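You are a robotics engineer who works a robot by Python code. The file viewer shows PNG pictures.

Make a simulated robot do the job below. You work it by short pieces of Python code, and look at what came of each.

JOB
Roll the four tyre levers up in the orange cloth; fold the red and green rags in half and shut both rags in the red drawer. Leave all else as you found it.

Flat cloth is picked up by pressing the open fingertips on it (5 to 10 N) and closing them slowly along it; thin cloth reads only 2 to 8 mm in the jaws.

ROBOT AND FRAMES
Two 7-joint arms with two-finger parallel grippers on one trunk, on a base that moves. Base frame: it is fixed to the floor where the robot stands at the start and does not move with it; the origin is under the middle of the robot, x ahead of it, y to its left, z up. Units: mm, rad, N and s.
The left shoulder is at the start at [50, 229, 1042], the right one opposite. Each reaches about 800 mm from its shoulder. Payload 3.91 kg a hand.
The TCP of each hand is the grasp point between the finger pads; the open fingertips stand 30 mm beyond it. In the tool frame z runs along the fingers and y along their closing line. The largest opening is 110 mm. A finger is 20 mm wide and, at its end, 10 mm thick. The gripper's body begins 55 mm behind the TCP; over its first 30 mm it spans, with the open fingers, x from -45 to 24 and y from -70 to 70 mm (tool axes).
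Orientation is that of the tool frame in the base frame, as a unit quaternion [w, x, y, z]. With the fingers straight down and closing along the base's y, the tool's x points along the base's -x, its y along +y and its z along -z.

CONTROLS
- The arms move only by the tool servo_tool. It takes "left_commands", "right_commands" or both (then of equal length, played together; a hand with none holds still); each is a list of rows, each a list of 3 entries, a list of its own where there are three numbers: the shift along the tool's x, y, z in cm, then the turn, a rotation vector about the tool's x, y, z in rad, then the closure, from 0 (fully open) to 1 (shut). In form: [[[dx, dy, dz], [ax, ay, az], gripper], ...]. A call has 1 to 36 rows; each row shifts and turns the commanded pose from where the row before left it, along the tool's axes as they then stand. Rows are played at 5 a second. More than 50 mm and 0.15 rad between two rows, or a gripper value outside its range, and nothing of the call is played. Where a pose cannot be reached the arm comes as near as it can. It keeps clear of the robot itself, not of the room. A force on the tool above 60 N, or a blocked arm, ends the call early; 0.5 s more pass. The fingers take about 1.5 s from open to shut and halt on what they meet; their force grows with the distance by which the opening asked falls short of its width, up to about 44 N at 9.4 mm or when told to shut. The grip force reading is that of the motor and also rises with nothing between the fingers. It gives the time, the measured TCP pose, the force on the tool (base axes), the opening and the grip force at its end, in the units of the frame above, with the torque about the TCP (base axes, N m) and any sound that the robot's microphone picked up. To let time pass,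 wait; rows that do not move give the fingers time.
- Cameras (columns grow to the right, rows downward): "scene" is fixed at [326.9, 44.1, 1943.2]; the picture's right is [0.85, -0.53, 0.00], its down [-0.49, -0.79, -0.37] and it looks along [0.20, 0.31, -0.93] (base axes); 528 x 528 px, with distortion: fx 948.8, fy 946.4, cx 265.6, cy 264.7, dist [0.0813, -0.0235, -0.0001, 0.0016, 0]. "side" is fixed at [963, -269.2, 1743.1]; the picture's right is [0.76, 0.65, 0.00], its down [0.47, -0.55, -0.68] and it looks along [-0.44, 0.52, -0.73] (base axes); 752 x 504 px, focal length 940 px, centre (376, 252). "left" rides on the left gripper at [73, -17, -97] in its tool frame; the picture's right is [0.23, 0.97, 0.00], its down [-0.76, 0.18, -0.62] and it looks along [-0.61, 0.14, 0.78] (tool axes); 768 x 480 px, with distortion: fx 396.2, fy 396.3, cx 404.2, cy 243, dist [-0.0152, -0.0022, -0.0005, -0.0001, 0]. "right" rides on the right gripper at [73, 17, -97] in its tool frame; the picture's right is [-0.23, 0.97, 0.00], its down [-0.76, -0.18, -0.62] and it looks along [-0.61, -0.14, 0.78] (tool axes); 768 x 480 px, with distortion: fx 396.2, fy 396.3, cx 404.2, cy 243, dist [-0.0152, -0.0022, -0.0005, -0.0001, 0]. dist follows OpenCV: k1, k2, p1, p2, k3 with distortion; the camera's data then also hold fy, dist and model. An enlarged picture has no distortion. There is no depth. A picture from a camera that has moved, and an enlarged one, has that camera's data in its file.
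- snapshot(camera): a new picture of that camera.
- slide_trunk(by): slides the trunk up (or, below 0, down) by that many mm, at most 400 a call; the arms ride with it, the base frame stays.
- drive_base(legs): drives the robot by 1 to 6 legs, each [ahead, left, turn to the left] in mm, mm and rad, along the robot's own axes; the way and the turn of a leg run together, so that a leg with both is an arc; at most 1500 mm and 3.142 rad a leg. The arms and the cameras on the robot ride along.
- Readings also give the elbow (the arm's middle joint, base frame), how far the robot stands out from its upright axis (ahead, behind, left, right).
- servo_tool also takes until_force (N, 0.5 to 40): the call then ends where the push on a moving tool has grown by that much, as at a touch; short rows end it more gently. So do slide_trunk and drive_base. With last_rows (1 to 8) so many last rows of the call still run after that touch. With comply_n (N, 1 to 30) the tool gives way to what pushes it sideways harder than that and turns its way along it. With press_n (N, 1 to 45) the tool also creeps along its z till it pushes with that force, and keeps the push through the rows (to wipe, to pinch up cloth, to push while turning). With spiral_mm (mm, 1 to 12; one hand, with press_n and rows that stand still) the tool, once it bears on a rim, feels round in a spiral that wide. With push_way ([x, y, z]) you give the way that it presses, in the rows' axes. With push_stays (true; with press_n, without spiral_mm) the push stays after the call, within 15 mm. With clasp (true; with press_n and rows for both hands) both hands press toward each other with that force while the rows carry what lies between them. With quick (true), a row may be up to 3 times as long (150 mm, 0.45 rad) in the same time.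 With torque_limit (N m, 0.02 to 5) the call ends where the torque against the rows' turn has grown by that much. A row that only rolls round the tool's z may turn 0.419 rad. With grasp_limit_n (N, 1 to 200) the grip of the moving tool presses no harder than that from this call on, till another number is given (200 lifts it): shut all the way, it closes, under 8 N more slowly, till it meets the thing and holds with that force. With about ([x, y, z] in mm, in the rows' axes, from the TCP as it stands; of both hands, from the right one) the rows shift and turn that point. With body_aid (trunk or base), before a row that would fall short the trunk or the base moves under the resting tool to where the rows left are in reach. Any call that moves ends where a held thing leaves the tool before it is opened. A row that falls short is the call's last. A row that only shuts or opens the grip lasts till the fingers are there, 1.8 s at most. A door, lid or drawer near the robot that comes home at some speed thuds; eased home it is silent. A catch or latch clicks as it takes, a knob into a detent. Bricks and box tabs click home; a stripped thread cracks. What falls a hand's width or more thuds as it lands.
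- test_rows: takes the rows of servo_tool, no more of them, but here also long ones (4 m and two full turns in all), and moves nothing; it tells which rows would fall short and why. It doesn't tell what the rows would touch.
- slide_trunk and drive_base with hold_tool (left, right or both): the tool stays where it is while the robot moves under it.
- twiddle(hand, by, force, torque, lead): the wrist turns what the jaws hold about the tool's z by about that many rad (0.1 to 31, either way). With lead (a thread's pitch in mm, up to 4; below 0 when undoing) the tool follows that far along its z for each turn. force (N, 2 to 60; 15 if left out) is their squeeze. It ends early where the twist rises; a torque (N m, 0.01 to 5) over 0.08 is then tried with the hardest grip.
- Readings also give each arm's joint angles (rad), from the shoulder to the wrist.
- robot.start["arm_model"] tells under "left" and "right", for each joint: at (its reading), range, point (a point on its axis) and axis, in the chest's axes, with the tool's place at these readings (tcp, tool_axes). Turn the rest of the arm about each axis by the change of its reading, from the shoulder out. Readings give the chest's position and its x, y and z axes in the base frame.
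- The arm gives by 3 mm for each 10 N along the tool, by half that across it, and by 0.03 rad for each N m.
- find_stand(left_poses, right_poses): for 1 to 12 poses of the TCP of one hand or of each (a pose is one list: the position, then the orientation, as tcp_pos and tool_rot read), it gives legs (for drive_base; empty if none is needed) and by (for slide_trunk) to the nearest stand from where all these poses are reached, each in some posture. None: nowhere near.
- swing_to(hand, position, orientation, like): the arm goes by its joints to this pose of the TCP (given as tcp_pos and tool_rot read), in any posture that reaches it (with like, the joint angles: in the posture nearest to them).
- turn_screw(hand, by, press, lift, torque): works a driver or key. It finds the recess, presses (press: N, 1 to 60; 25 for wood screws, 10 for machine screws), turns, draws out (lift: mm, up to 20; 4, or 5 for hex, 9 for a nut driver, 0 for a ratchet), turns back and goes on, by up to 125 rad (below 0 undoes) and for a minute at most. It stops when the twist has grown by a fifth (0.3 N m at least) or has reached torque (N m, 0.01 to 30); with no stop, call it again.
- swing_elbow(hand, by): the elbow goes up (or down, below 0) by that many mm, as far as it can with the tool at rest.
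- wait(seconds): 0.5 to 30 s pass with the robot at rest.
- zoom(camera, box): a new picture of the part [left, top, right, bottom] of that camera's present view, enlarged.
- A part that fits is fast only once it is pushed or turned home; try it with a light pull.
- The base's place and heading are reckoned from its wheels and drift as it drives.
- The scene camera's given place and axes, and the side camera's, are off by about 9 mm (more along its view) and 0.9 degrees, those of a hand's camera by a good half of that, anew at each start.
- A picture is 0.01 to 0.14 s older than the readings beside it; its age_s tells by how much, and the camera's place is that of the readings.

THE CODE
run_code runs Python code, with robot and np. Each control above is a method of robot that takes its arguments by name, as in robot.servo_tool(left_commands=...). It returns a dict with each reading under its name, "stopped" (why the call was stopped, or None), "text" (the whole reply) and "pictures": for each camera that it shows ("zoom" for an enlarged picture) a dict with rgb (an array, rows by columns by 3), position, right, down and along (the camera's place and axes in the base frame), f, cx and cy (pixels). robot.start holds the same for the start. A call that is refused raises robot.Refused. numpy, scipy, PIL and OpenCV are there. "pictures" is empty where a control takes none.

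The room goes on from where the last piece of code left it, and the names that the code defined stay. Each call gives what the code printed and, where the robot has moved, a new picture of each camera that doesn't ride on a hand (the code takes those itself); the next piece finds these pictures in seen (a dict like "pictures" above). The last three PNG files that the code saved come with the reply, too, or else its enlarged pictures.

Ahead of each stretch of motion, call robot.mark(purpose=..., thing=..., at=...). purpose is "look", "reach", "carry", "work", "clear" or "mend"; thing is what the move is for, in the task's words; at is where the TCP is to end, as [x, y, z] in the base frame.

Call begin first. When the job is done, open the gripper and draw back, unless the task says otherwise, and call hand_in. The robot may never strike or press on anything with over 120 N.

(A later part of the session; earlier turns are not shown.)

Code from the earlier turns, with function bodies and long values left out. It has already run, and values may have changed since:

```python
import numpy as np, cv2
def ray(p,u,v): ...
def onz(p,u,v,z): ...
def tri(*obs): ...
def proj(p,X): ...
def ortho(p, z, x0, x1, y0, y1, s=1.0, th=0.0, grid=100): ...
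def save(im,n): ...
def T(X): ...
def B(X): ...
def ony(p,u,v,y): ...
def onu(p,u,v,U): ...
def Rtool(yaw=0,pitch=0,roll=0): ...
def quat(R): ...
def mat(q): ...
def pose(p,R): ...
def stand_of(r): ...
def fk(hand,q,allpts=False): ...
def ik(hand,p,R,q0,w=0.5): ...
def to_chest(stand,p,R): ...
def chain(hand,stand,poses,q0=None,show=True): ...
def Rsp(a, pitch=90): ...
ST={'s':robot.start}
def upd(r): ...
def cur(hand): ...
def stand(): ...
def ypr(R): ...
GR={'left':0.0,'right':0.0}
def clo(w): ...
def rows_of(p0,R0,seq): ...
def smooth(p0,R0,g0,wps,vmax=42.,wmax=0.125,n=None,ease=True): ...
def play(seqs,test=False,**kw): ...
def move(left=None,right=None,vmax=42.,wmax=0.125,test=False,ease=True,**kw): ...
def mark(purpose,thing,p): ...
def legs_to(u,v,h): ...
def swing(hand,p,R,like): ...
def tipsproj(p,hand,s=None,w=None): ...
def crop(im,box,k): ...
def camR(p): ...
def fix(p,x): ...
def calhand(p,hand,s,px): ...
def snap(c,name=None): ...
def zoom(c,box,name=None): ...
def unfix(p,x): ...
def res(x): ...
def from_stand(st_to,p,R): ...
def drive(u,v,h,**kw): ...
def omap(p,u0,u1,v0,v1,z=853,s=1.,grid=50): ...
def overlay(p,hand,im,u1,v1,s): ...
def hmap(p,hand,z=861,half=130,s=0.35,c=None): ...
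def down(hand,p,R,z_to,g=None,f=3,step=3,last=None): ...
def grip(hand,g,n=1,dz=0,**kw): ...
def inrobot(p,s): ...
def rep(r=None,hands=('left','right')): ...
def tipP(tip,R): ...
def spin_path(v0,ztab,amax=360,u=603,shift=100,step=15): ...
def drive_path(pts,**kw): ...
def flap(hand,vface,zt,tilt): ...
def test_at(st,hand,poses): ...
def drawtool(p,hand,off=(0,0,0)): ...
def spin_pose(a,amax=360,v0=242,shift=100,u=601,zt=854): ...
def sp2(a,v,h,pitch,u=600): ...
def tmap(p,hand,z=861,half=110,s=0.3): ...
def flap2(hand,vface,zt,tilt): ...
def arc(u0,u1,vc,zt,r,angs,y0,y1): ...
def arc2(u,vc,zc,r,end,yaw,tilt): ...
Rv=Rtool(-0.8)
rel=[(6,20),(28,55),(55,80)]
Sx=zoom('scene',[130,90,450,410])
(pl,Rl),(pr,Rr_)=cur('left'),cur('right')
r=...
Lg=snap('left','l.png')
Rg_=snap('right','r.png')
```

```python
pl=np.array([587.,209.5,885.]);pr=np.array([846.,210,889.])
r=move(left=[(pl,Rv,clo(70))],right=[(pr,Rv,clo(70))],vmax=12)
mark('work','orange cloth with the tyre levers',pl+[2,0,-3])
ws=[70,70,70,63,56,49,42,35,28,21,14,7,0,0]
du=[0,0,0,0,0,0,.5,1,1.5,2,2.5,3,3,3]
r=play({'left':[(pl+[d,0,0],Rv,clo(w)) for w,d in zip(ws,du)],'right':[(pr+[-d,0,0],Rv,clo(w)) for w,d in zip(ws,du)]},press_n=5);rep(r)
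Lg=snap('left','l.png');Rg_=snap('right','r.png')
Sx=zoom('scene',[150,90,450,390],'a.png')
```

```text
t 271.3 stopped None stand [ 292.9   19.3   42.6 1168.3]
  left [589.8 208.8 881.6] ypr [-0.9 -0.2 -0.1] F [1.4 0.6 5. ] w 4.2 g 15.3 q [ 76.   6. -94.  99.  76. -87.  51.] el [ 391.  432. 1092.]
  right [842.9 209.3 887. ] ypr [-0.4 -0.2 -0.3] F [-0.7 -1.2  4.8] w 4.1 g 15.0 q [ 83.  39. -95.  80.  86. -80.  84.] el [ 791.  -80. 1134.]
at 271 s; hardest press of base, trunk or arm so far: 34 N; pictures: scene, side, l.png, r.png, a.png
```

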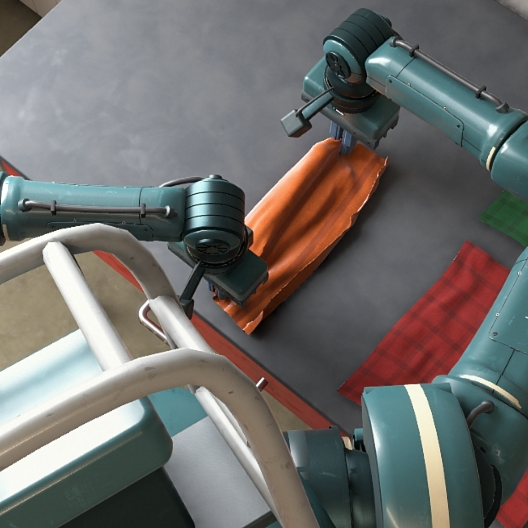

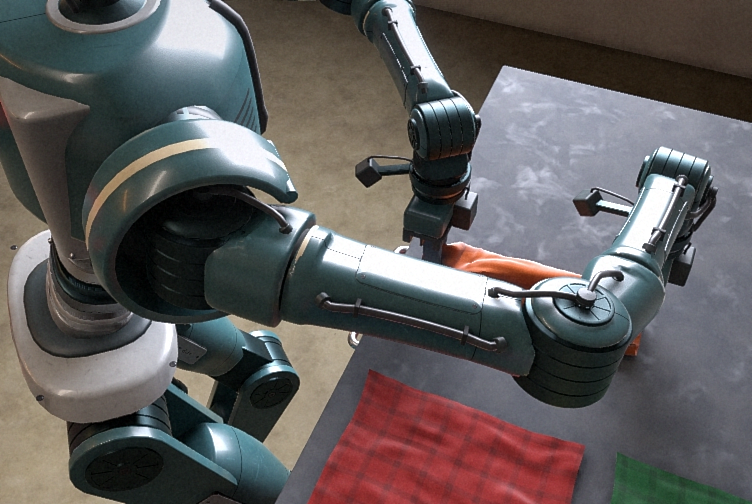

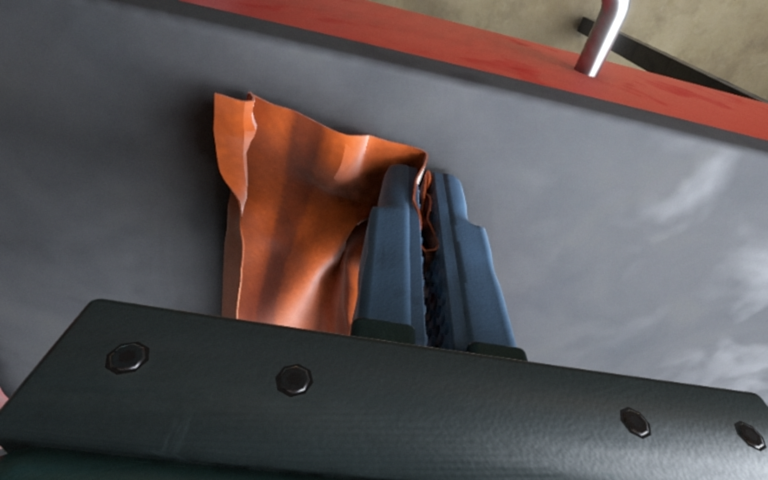

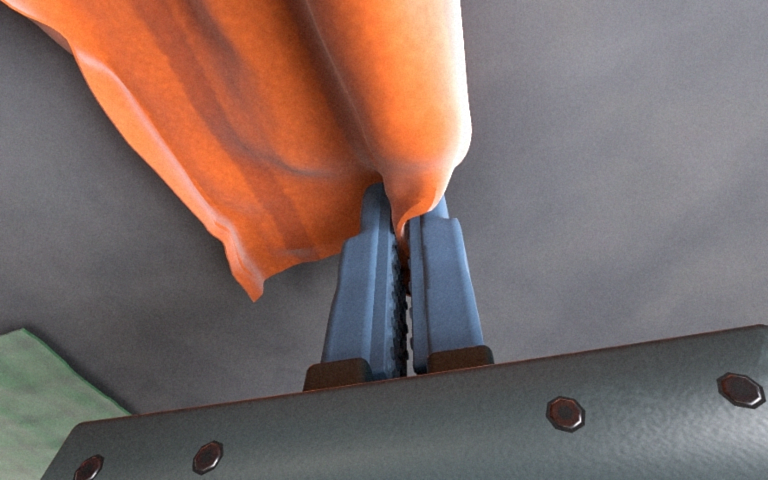

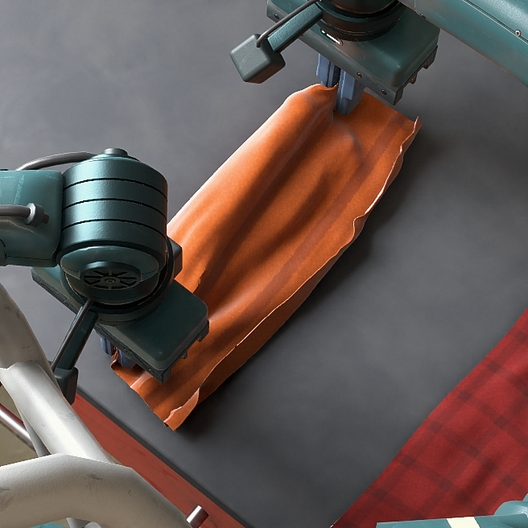

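```python
(pl,Rl),(pr,Rr_)=cur('left'),cur('right')
pl0,pr0=pl.copy(),pr.copy()
r=play({'left':[(pl+[0,0,1],Rl,1)],'right':[(pr+[0,0,1],Rr_,1)]},grasp_limit_n=200);rep(r)
mark('work','orange cloth with the tyre levers',pl+[8,45,85])
rel=[(2,0,10),(5,3,22),(7,8,34)]
r=move(left=[(pl+[c,a,b],Rl,1) for c,a,b in rel],right=[(pr+[-c,a,b],Rr_,1) for c,a,b in rel],vmax=7);rep(r)
Lg=snap('left','l.png');Rg_=snap('right','r.png')
Sx=zoom('scene',[150,90,450,390],'a.png')
```

```text
t 271.7 stopped None stand [ 292.9   19.3   42.6 1168.3]
  left [589.7 208.8 881.7] ypr [-0.9 -0.2 -0.1] F [1.5 0.4 2.8] w 4.2 g 15.5 q [ 76.   6. -94.  99.  76. -87.  51.] el [ 391.  432. 1092.]
  right [843.  209.2 887. ] ypr [-0.4 -0.2 -0.3] F [-0.9 -1.5  5.2] w 4.1 g 15.0 q [ 83.  39. -95.  80.  86. -80.  84.] el [ 791.  -80. 1134.]
t 273.7 stopped None stand [ 293.8   19.5   42.6 1168.4]
  left [596.8 217.1 913. ] ypr [-1.  -0.6 -0. ] F [-0.9  0.9 -3.1] w 4.1 g 15.8 q [ 79.   6. -91.  99.  79. -90.  50.] el [ 393.  436. 1108.]
  right [836.7 217.5 919.4] ypr [-0.5 -0.3  0.1] F [ 0.8 -0.1 -2.4] w 4.1 g 14.0 q [ 85.  39. -93.  82.  87. -83.  86.] el [ 793.  -78. 1146.]
at 274 s; hardest press of base, trunk or arm so far: 34 N; pictures: scene, side, l.png, r.png, a.png
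```

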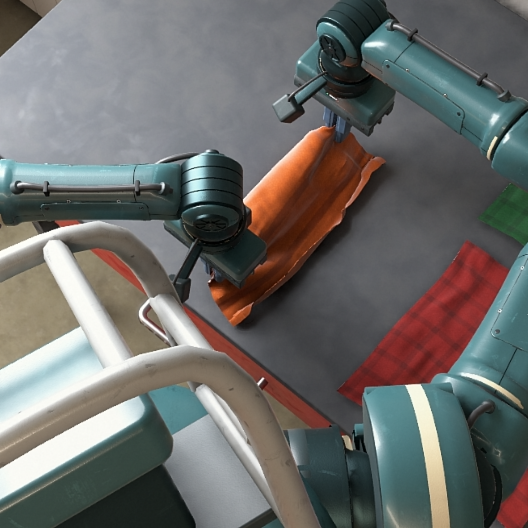

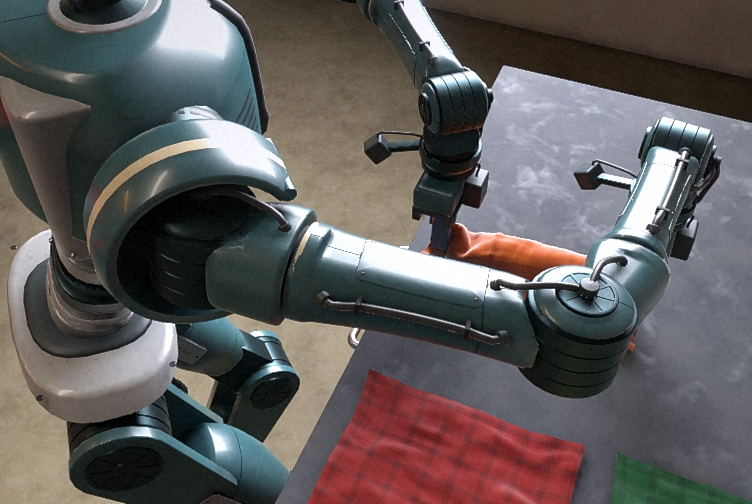

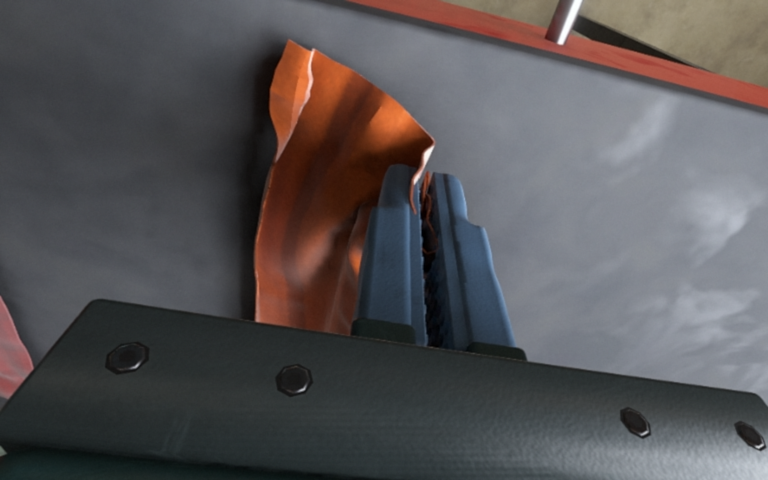

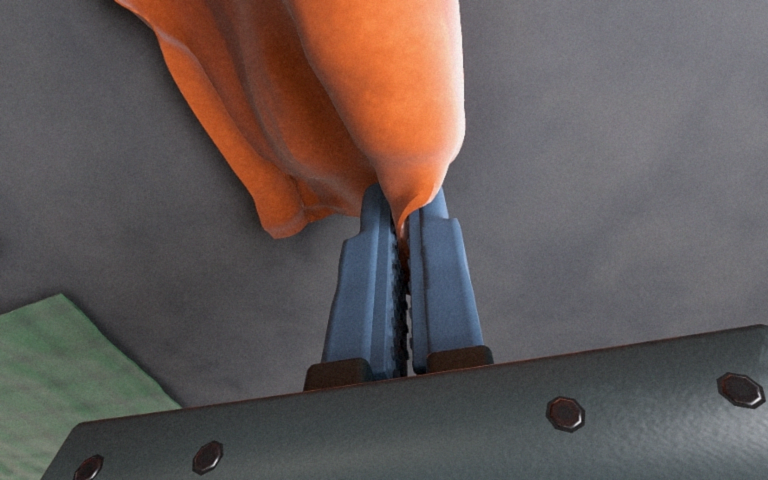

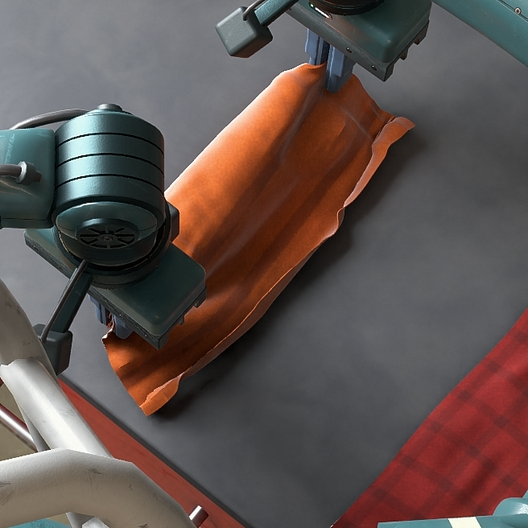

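```python
(pl,Rl),(pr,Rr_)=cur('left'),cur('right')
tl=pl+30*Rl[:,2];tr=pr+30*Rr_[:,2]
rel=[(20,22,5),(50,42,14),(80,55,24)]
wl=[(tipP(tl+[0,a,b],Rtool(-1,0,t)),Rtool(-1,0,t),1) for a,b,t in rel];wr=[(tipP(tr+[0,a,b],Rtool(-.5,0,t)),Rtool(-.5,0,t),1) for a,b,t in rel]
r=move(left=wl,right=wr,vmax=12,wmax=0.06,test=True)
assert 'every row' in r['text']
r=move(left=wl,right=wr,vmax=12,wmax=0.06);rep(r)
Lg=snap('left','l.png');Rg_=snap('right','r.png')
Dx=zoom('side',[390,130,680,330],'b.png')
```

```text
every row is in reach
t 276.5 stopped None stand [ 293.8   19.7   42.6 1170.4]
  left [596.  284.6 966.5] ypr [-1.2  0.2 24.3] F [-0.8  0.9 -3.4] w 4.1 g 15.6 q [  93.    4.  -99.  101.   77. -100.   52.] el [ 403.  433. 1185.]
  right [835.9 285.6 971.7] ypr [-0.6  0.3 23.9] F [ 1.  -0.2 -2.5] w 4.1 g 14.1 q [ 85.  41. -87.  85.  87. -66.  86.] el [ 793.  -90. 1150.]
at 277 s; hardest press of base, trunk or arm so far: 34 N; pictures: scene, side, l.png, r.png, b.png
```

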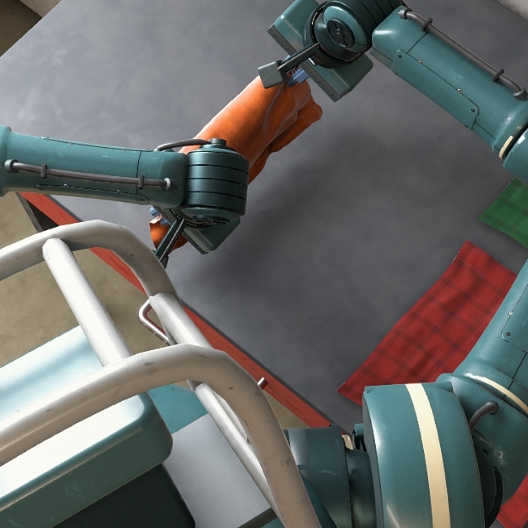

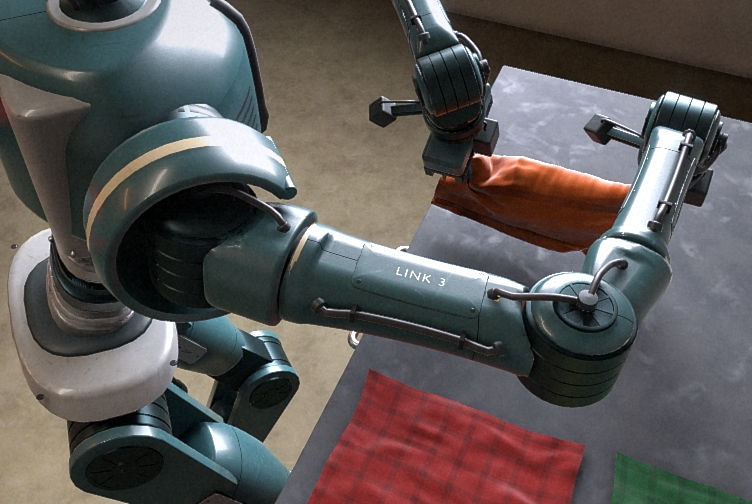

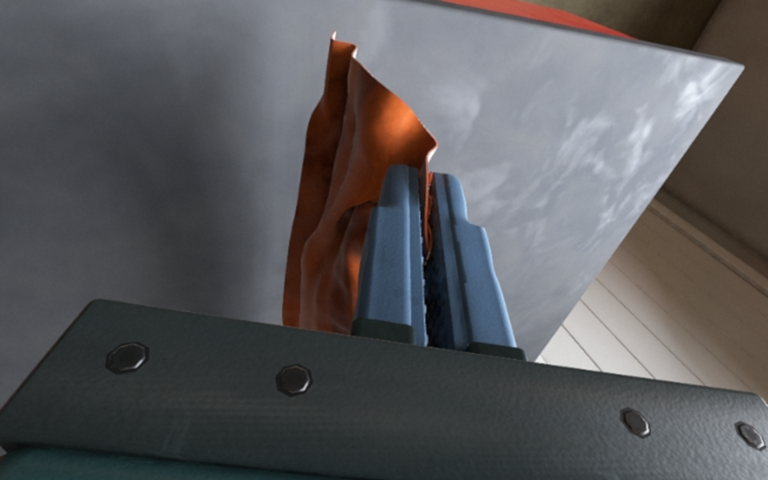

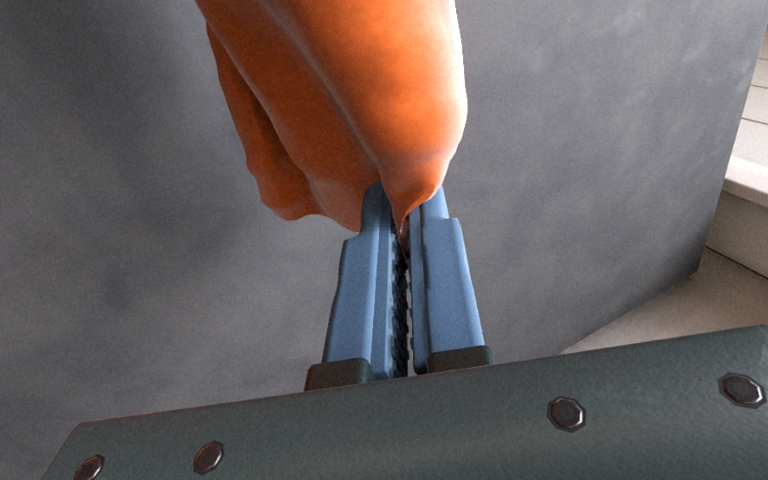

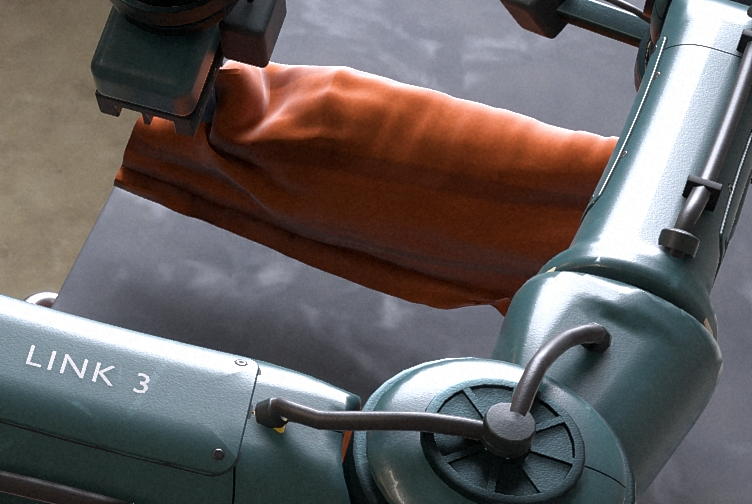

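```python
Sx=zoom('scene',[130,50,350,270],'a.png')
X=tri((Lg,334,34),(Dx,115,182));print('near corner',T(X[0]),X[1])
print('tips',[cur(h)[0]+30*cur(h)[1][:,2] for h in('left','right')])
# candidate points of the lower edge along side-camera rays, drawn into the scene picture
im=Sx['rgb'].copy()
for (u,v) in [(250,240),(400,298),(470,305),(505,312)]:
    for z,c in [(860,(255,0,255)),(880,(0,255,255)),(900,(0,255,0))]:
        X=onz(Dx,u,v,z);q=proj(Sx,X)[0];cv2.circle(im,(int(q[0]),int(q[1])),3,c,-1)
    print([T(onz(Dx,u,v,z)).round().tolist() for z in (860,880,900)])
save(im,'a.png')
im=Lg['rgb'].copy();im2=Rg_['rgb'].copy()
for (u,v) in [(250,240),(400,298),(470,305),(505,312)]:
    for z,c in [(860,(255,0,255)),(880,(0,255,255)),(900,(0,255,0))]:
        X=onz(Dx,u,v,z)
        q=proj(Lg,X-B([4,7,0]))[0];cv2.circle(im,(int(q[0]),int(q[1])),3,c,-1)
        q=proj(Rg_,X-B([-2,9,-4]))[0];cv2.circle(im2,(int(q[0]),int(q[1])),3,c,-1)
save(im,'b.png');save(im2,'c.png')
```

```text
near corner [562.1 278.7 885.6] [3.6, 3.6]
tips [array([596.3, 297. , 939.2]), array([836.2, 297.8, 944.3])]
[[636.0, 293.0, 860.0], [640.0, 274.0, 880.0], [645.0, 254.0, 900.0]]
[[719.0, 283.0, 860.0], [721.0, 264.0, 880.0], [724.0, 244.0, 900.0]]
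[[753.0, 291.0, 860.0], [755.0, 272.0, 880.0], [756.0, 253.0, 900.0]]
[[770.0, 293.0, 860.0], [772.0, 274.0, 880.0], [773.0, 255.0, 900.0]]
at 277 s; hardest press of base, trunk or arm so far: 34 N; pictures: a.png, b.png, c.png
```

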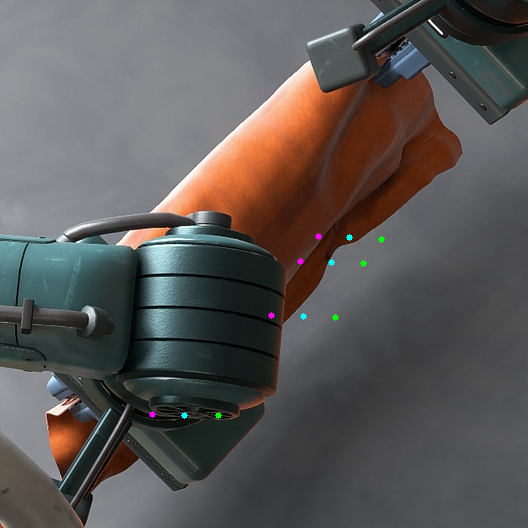

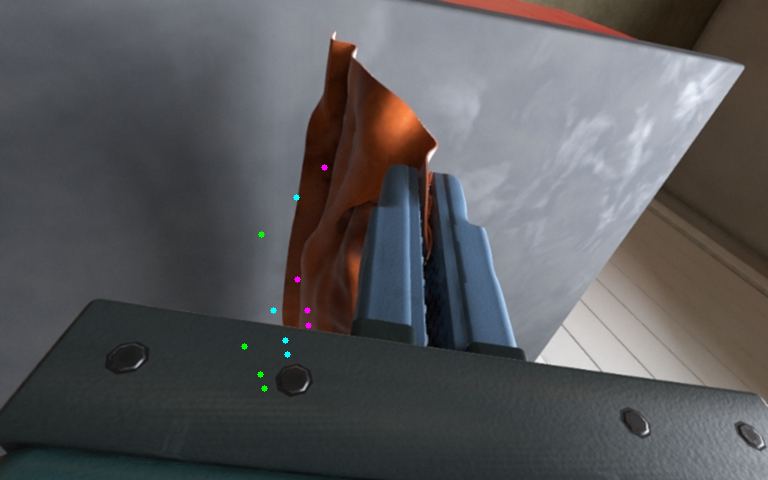

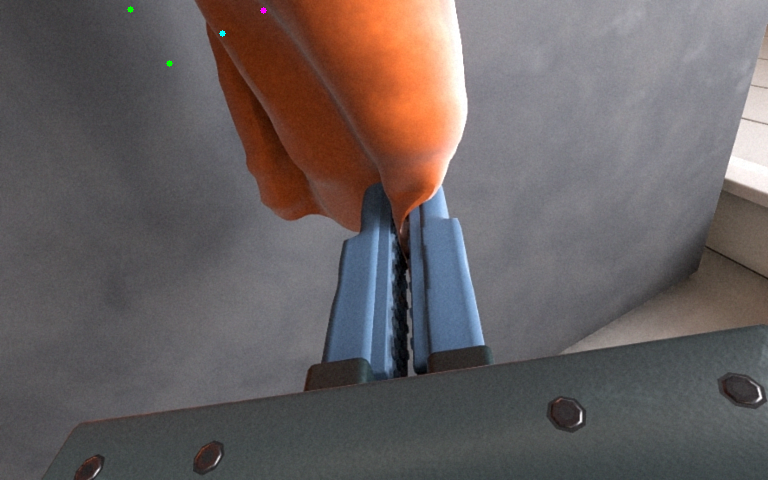

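```python
(pl,Rl),(pr,Rr_)=cur('left'),cur('right')
tl=pl+30*Rl[:,2];tr=pr+30*Rr_[:,2]
def both(rel): return [(tipP(tl+[0,a,b],Rtool(-1,0,t)),Rtool(-1,0,t),1) for a,b,t in rel],[(tipP(tr+[0,a,b],Rtool(-.5,0,t)),Rtool(-.5,0,t),1) for a,b,t in rel]
for tm in (44,40,36,32):
    wl,wr=both([(0,-12,tm),(-22,-27,tm),(-55,-39,tm-3),(-80,-48,tm-8)])
    r=move(left=wl,right=wr,vmax=16,wmax=0.08,test=True)
    if 'every row' in r['text']: break
assert 'every row' in r['text']
print(tm)
mark('work','orange cloth with the tyre levers',[596,160,892])
r=move(left=wl,right=wr,vmax=16,wmax=0.08);rep(r)
Lg=snap('left','l.png');Rg_=snap('right','r.png')
Sx=zoom('scene',[150,90,450,390],'a.png')
```

```text
every row is in reach
44
t 279.7 stopped None stand [ 293.9   19.4   42.6 1167.2]
  left [596.4 199.2 914.9] ypr [-0.7 -0.2 35.9] F [-0.5  0.8 -3.1] w 4.1 g 15.3 q [  94.  -18. -111.   92.   79. -101.   67.] el [ 465.  335. 1180.]
  right [835.8 199.9 920.5] ypr [-0.5 -0.  36.4] F [ 0.5  0.  -2.5] w 4.1 g 14.4 q [ 72.  62. -84. 102.  85. -46.  81.] el [ 778. -205. 1119.]
at 280 s; hardest press of base, trunk or arm so far: 34 N; pictures: scene, side, l.png, r.png, a.png
```

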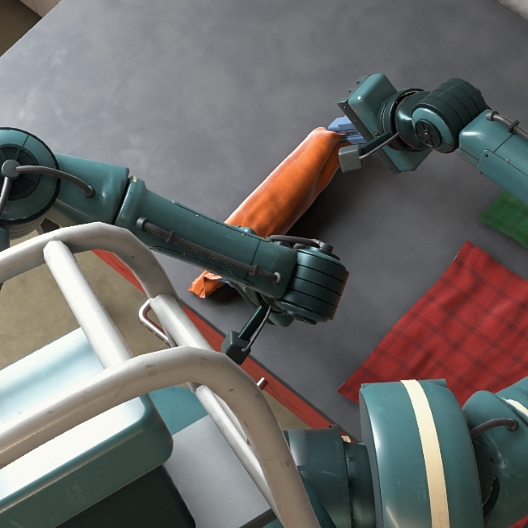

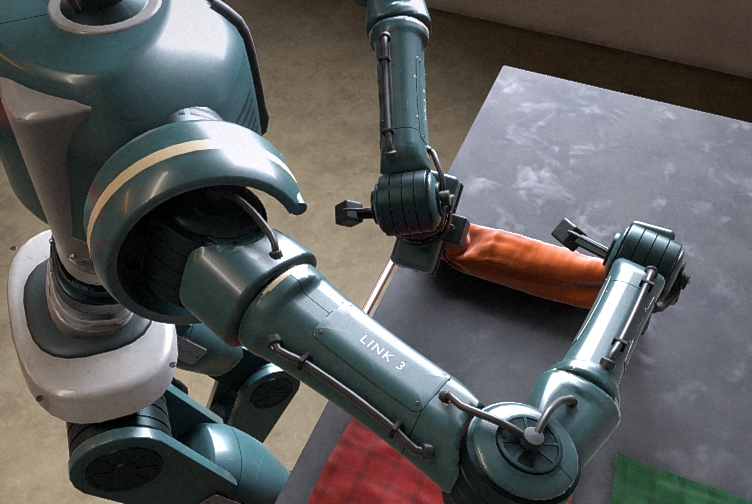

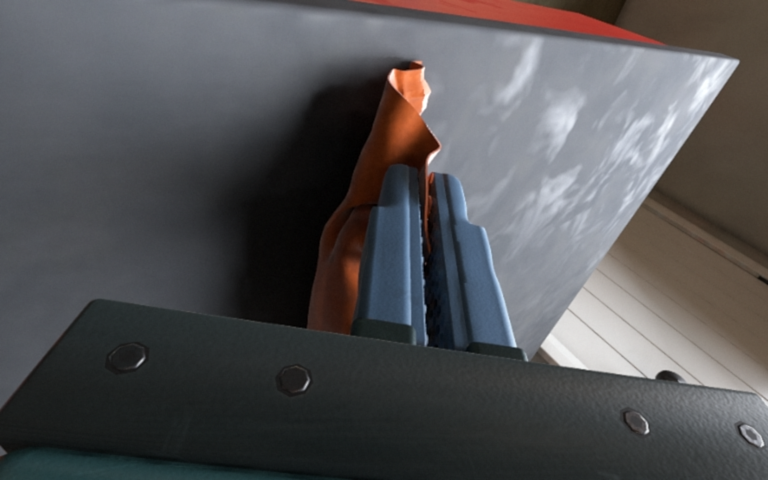

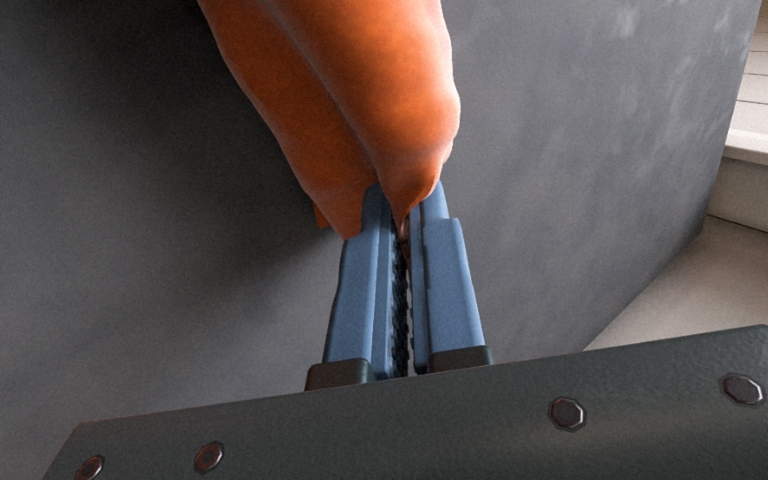

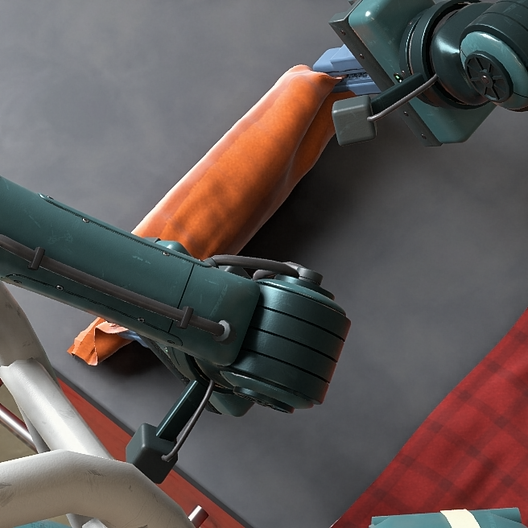

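```python
(pl,Rl),(pr,Rr_)=cur('left'),cur('right')
tl=pl+30*Rl[:,2];tr=pr+30*Rr_[:,2];print(tl,tr)
wl,wr=both([(-22,-9,32),(-42,-18,27),(-52,-26,23)])
r=move(left=wl,right=wr,vmax=11,wmax=0.08,test=True)
assert 'every row' in r['text']
r=move(left=wl,right=wr,vmax=11,wmax=0.08);rep(r)
Lg=snap('left','l.png');Rg_=snap('right','r.png')
Sx=zoom('scene',[150,90,450,390],'a.png')
```

```text
[596.5 216.8 890.6] [836.  217.7 896.3]
every row is in reach
t 281.6 stopped None stand [ 293.5   19.4   42.6 1167.2]
  left [596.8 153.3 893.4] ypr [-0.8  0.5 23. ] F [-0.4  1.5 -0.8] w 4.1 g 15.3 q [  89.  -17. -107.   92.   79.  -94.   67.] el [ 464.  336. 1155.]
  right [835.9 153.4 898.4] ypr [-0.4  0.  23. ] F [-0.3  0.7  0.1] w 3.9 g 14.6 q [ 74.  63. -86. 103.  84. -58.  82.] el [ 777. -212. 1124.]
at 282 s; hardest press of base, trunk or arm so far: 34 N; pictures: scene, side, l.png, r.png, a.png
```

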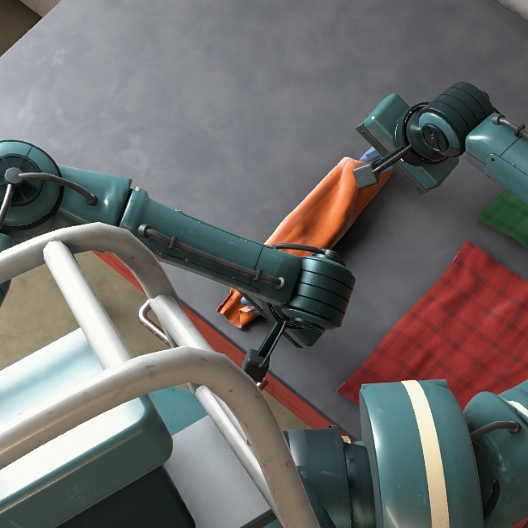

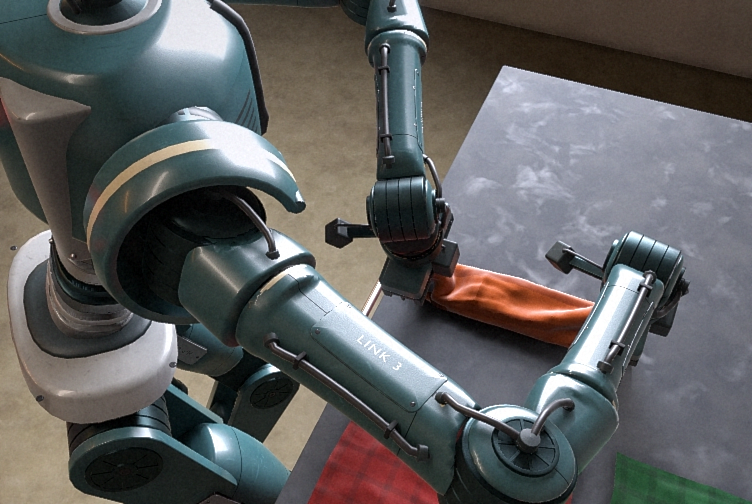

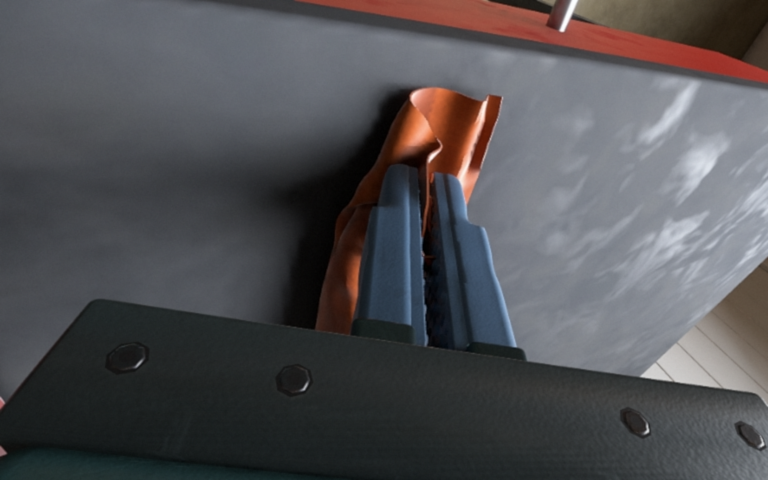

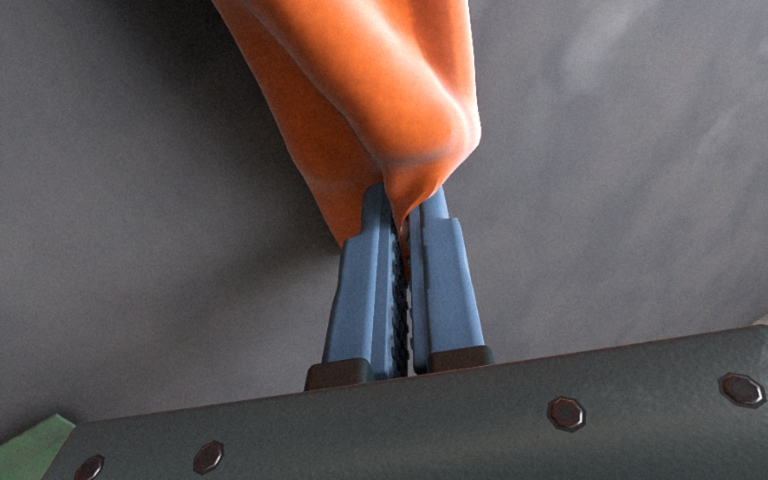

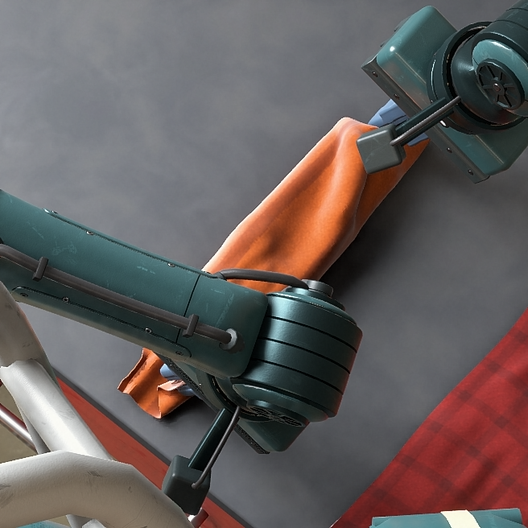

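```python
(pl,Rl),(pr,Rr_)=cur('left'),cur('right')
mark('clear','orange cloth with the tyre levers',[500,215,960])
r=play({'left':[(pl+[-1,0,1],Rl,clo(16)),(pl+[-2,0,2.5],Rl,clo(26))],'right':[(pr+[1,0,1],Rr_,clo(16)),(pr+[2,0,2.5],Rr_,clo(26))]})
r=move(left=[(pl+[-8,-5,18],Rl,clo(28)),(pl+[-25,0,50],Rtool(0,0,15),clo(30)),([520,230,965],Rtool(15,0,0),clo(40))],
       right=[(pr+[8,-5,18],Rr_,clo(28)),(pr+[20,-25,55],Rtool(0,0,15),clo(30)),([860,40,985],Rtool(20,0,5),clo(60))],vmax=25);rep(r)
Lg=snap('left','l.png');Rg_=snap('right','r.png')
Sx=zoom('scene',[170,110,430,370],'a.png')
```

```text
t 285.2 stopped None stand [ 293.5   19.7   42.6 1168.6]
  left [520.5 230.7 965.7] ypr [14.9 -0.3 -0.2] F [ 0.1  0.6 -0.2] w 39.5 g 0.1 q [ 89.  17. -91. 119.  88. -89.  74.] el [ 351.  479. 1160.]
  right [859.9  40.1 985.3] ypr [20.2  0.2  4.8] F [0.  0.  0.5] w 61.0 g 0.2 q [ 86.  73. -84. 105.  92. -88.  53.] el [ 762. -257. 1163.]
at 285 s; hardest press of base, trunk or arm so far: 34 N; pictures: scene, side, l.png, r.png, a.png
```

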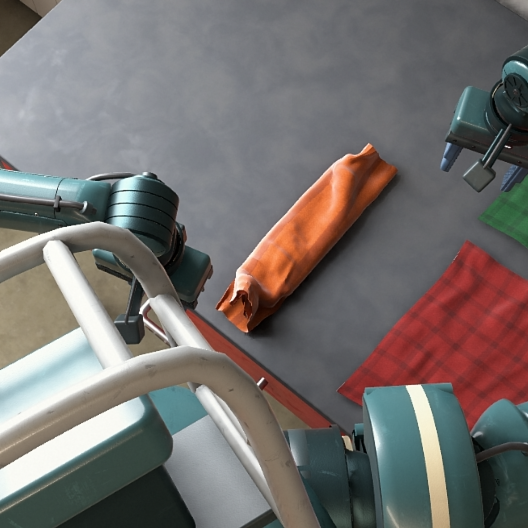

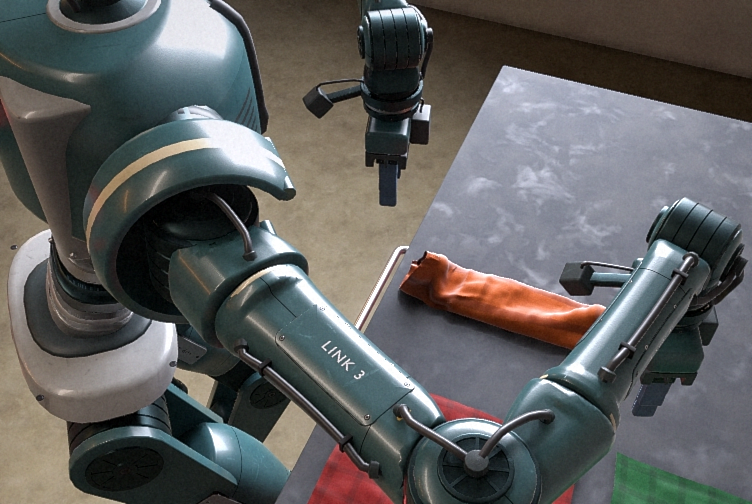

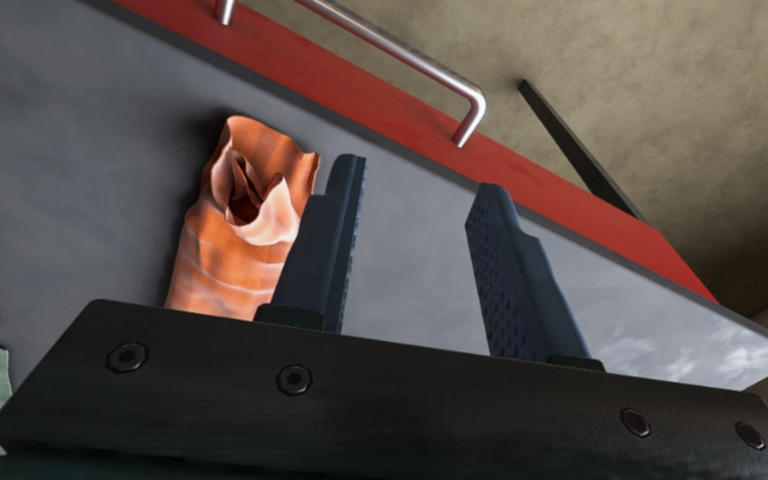

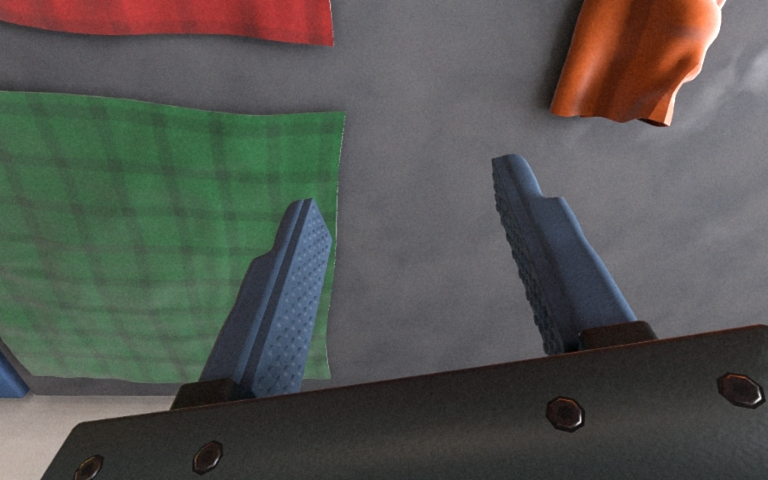

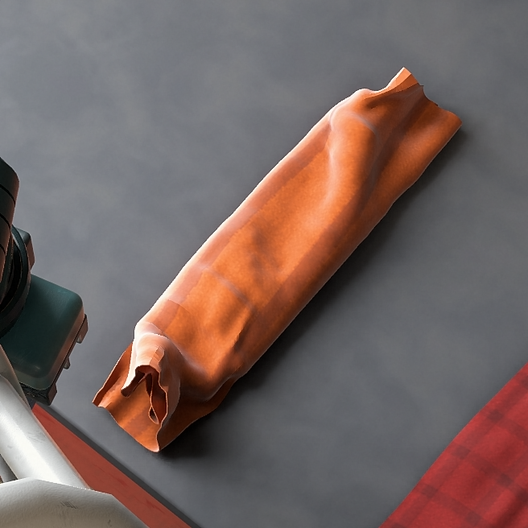

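```python
import inspect, time
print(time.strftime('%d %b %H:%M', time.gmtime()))
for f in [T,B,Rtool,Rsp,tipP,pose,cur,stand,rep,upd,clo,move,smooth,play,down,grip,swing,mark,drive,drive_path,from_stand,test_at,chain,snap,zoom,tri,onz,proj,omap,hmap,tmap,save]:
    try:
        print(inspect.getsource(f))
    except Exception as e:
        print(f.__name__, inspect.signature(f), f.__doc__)
print(stand())
S0=snap('scene','S0'); S1=snap('side','S1')
```

```text
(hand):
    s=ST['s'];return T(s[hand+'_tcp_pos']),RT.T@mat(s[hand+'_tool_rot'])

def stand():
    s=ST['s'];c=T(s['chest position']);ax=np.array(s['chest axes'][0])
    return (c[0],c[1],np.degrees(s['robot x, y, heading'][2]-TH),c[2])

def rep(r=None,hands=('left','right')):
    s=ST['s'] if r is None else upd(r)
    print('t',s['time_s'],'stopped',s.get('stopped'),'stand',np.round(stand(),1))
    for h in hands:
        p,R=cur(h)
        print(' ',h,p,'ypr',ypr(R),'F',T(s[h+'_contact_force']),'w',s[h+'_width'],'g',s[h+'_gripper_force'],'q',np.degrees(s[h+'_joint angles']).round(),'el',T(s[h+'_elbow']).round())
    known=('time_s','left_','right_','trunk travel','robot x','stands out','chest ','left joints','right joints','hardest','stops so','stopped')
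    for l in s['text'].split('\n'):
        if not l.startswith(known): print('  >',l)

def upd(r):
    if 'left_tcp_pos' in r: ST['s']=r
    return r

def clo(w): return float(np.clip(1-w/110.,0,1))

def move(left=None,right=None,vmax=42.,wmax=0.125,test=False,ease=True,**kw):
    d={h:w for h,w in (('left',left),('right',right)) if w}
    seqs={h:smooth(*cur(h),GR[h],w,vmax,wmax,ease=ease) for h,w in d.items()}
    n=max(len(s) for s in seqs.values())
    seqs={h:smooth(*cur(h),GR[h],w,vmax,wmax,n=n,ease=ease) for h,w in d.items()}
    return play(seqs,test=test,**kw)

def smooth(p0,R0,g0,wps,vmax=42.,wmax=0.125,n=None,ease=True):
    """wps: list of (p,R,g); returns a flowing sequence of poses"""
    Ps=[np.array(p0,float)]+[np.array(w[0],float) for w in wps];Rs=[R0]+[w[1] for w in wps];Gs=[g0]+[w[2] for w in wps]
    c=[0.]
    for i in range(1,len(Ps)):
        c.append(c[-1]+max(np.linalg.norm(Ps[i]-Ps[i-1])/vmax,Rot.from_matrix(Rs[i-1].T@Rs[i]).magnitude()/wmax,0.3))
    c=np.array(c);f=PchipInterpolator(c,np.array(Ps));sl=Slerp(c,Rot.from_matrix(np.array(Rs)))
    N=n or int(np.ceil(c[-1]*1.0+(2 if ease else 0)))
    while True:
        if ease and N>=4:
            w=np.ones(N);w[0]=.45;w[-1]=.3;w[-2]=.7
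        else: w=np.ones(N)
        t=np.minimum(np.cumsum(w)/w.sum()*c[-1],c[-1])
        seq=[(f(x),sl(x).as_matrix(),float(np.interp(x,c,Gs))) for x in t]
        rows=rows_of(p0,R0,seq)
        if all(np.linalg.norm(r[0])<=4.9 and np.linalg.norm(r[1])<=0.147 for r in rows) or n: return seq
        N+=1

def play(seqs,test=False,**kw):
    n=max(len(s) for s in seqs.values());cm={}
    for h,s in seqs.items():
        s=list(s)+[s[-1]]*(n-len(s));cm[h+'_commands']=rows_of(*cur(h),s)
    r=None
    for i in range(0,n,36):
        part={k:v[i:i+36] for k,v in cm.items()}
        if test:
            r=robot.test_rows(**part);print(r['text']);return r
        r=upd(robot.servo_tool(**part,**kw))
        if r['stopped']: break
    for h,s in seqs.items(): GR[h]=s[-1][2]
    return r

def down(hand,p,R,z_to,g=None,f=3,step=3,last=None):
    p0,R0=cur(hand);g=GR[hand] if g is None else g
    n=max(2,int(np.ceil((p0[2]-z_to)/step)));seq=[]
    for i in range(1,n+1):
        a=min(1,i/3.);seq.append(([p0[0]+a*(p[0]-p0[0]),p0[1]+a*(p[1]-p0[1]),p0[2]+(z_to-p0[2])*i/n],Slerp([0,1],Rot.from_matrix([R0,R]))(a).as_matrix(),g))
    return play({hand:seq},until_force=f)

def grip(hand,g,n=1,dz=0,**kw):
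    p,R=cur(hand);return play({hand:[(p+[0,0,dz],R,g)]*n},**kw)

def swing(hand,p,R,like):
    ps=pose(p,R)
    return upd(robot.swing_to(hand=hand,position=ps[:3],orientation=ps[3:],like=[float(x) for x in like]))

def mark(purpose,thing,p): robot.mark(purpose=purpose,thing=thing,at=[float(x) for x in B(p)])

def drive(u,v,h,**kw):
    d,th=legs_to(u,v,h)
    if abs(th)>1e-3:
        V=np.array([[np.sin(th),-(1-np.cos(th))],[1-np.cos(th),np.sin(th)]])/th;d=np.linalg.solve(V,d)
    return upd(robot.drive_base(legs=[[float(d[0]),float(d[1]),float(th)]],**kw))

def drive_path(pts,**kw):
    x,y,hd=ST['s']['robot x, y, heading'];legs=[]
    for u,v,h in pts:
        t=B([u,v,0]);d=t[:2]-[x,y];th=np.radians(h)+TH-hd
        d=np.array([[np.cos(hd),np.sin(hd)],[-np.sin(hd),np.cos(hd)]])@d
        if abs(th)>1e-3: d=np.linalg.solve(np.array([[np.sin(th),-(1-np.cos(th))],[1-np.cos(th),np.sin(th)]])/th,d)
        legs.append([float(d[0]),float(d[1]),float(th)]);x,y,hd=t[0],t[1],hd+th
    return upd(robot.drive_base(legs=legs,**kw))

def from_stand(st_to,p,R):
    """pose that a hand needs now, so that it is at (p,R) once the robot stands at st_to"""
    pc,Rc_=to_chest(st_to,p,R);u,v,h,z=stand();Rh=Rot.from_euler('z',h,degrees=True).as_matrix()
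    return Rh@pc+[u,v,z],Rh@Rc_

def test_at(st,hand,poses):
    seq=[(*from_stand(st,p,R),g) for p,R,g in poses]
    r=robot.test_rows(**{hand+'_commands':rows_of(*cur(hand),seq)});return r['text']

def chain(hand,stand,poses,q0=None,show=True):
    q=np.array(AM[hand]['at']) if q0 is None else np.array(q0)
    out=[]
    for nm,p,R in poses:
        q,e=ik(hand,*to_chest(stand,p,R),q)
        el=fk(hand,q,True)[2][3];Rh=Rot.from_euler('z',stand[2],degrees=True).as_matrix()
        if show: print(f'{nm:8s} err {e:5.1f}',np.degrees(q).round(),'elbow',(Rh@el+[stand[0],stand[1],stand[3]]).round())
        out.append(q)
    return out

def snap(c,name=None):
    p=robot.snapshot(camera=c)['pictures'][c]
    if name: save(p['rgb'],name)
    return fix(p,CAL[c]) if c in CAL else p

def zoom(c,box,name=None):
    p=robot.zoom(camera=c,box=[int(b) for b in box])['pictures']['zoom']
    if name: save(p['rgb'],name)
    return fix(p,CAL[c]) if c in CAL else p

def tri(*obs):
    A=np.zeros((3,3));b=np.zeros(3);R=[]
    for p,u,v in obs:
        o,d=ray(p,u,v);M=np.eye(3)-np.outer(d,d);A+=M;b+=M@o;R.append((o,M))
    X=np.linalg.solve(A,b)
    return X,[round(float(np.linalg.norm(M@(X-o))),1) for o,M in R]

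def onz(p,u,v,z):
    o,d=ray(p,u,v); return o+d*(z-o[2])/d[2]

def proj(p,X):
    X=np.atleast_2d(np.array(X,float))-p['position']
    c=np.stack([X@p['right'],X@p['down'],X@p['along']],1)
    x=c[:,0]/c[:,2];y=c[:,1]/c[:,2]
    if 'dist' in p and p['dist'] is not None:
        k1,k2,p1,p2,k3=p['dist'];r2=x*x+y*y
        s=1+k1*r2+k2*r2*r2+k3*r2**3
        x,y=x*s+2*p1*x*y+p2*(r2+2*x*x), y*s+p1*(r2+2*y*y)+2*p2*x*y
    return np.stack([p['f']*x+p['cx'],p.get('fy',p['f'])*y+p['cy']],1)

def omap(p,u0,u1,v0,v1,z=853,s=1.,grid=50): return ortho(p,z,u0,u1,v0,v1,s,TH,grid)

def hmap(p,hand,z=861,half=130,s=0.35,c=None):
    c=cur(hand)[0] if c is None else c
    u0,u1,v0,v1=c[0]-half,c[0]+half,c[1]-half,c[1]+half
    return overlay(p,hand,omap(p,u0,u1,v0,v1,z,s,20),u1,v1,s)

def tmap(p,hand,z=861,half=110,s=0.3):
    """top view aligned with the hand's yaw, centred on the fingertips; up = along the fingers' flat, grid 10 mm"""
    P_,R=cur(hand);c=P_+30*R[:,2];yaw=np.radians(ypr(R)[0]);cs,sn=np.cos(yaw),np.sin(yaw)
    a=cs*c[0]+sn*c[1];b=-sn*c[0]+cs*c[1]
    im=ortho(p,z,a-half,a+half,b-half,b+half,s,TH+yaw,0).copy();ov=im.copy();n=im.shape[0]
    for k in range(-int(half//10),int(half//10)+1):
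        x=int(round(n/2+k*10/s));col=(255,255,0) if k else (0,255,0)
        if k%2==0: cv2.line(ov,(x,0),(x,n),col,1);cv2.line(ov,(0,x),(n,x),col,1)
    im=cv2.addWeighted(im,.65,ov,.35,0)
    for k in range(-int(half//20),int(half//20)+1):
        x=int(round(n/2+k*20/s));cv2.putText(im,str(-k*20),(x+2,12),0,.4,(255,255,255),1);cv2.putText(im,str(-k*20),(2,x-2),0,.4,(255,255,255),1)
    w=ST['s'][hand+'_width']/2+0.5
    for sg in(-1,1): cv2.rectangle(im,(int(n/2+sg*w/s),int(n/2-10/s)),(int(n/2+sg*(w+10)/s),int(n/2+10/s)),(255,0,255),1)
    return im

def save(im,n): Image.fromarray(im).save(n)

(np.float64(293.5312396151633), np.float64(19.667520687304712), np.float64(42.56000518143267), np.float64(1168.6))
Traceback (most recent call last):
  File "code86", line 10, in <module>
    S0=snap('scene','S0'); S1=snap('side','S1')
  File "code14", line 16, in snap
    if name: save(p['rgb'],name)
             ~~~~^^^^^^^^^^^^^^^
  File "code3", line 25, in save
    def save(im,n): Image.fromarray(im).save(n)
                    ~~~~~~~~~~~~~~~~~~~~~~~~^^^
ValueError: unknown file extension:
at 285 s; hardest press of base, trunk or arm so far: 34 N; pictures: none, as the robot has not moved
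```

```python
S0=snap('scene','S0.png'); S1=snap('side','S1.png')
save(omap(S0,450,1200,-350,650,853,1.0,50),'m0.png')
rep()
```

```text
t 285.2 stopped None stand [ 293.5   19.7   42.6 1168.6]
  left [520.5 230.7 965.7] ypr [14.9 -0.3 -0.2] F [ 0.1  0.6 -0.2] w 39.5 g 0.1 q [ 89.  17. -91. 119.  88. -89.  74.] el [ 351.  479. 1160.]
  right [859.9  40.1 985.3] ypr [20.2  0.2  4.8] F [0.  0.  0.5] w 61.0 g 0.2 q [ 86.  73. -84. 105.  92. -88.  53.] el [ 762. -257. 1163.]
at 285 s; hardest press of base, trunk or arm so far: 34 N; pictures: S0.png, S1.png, m0.png
```

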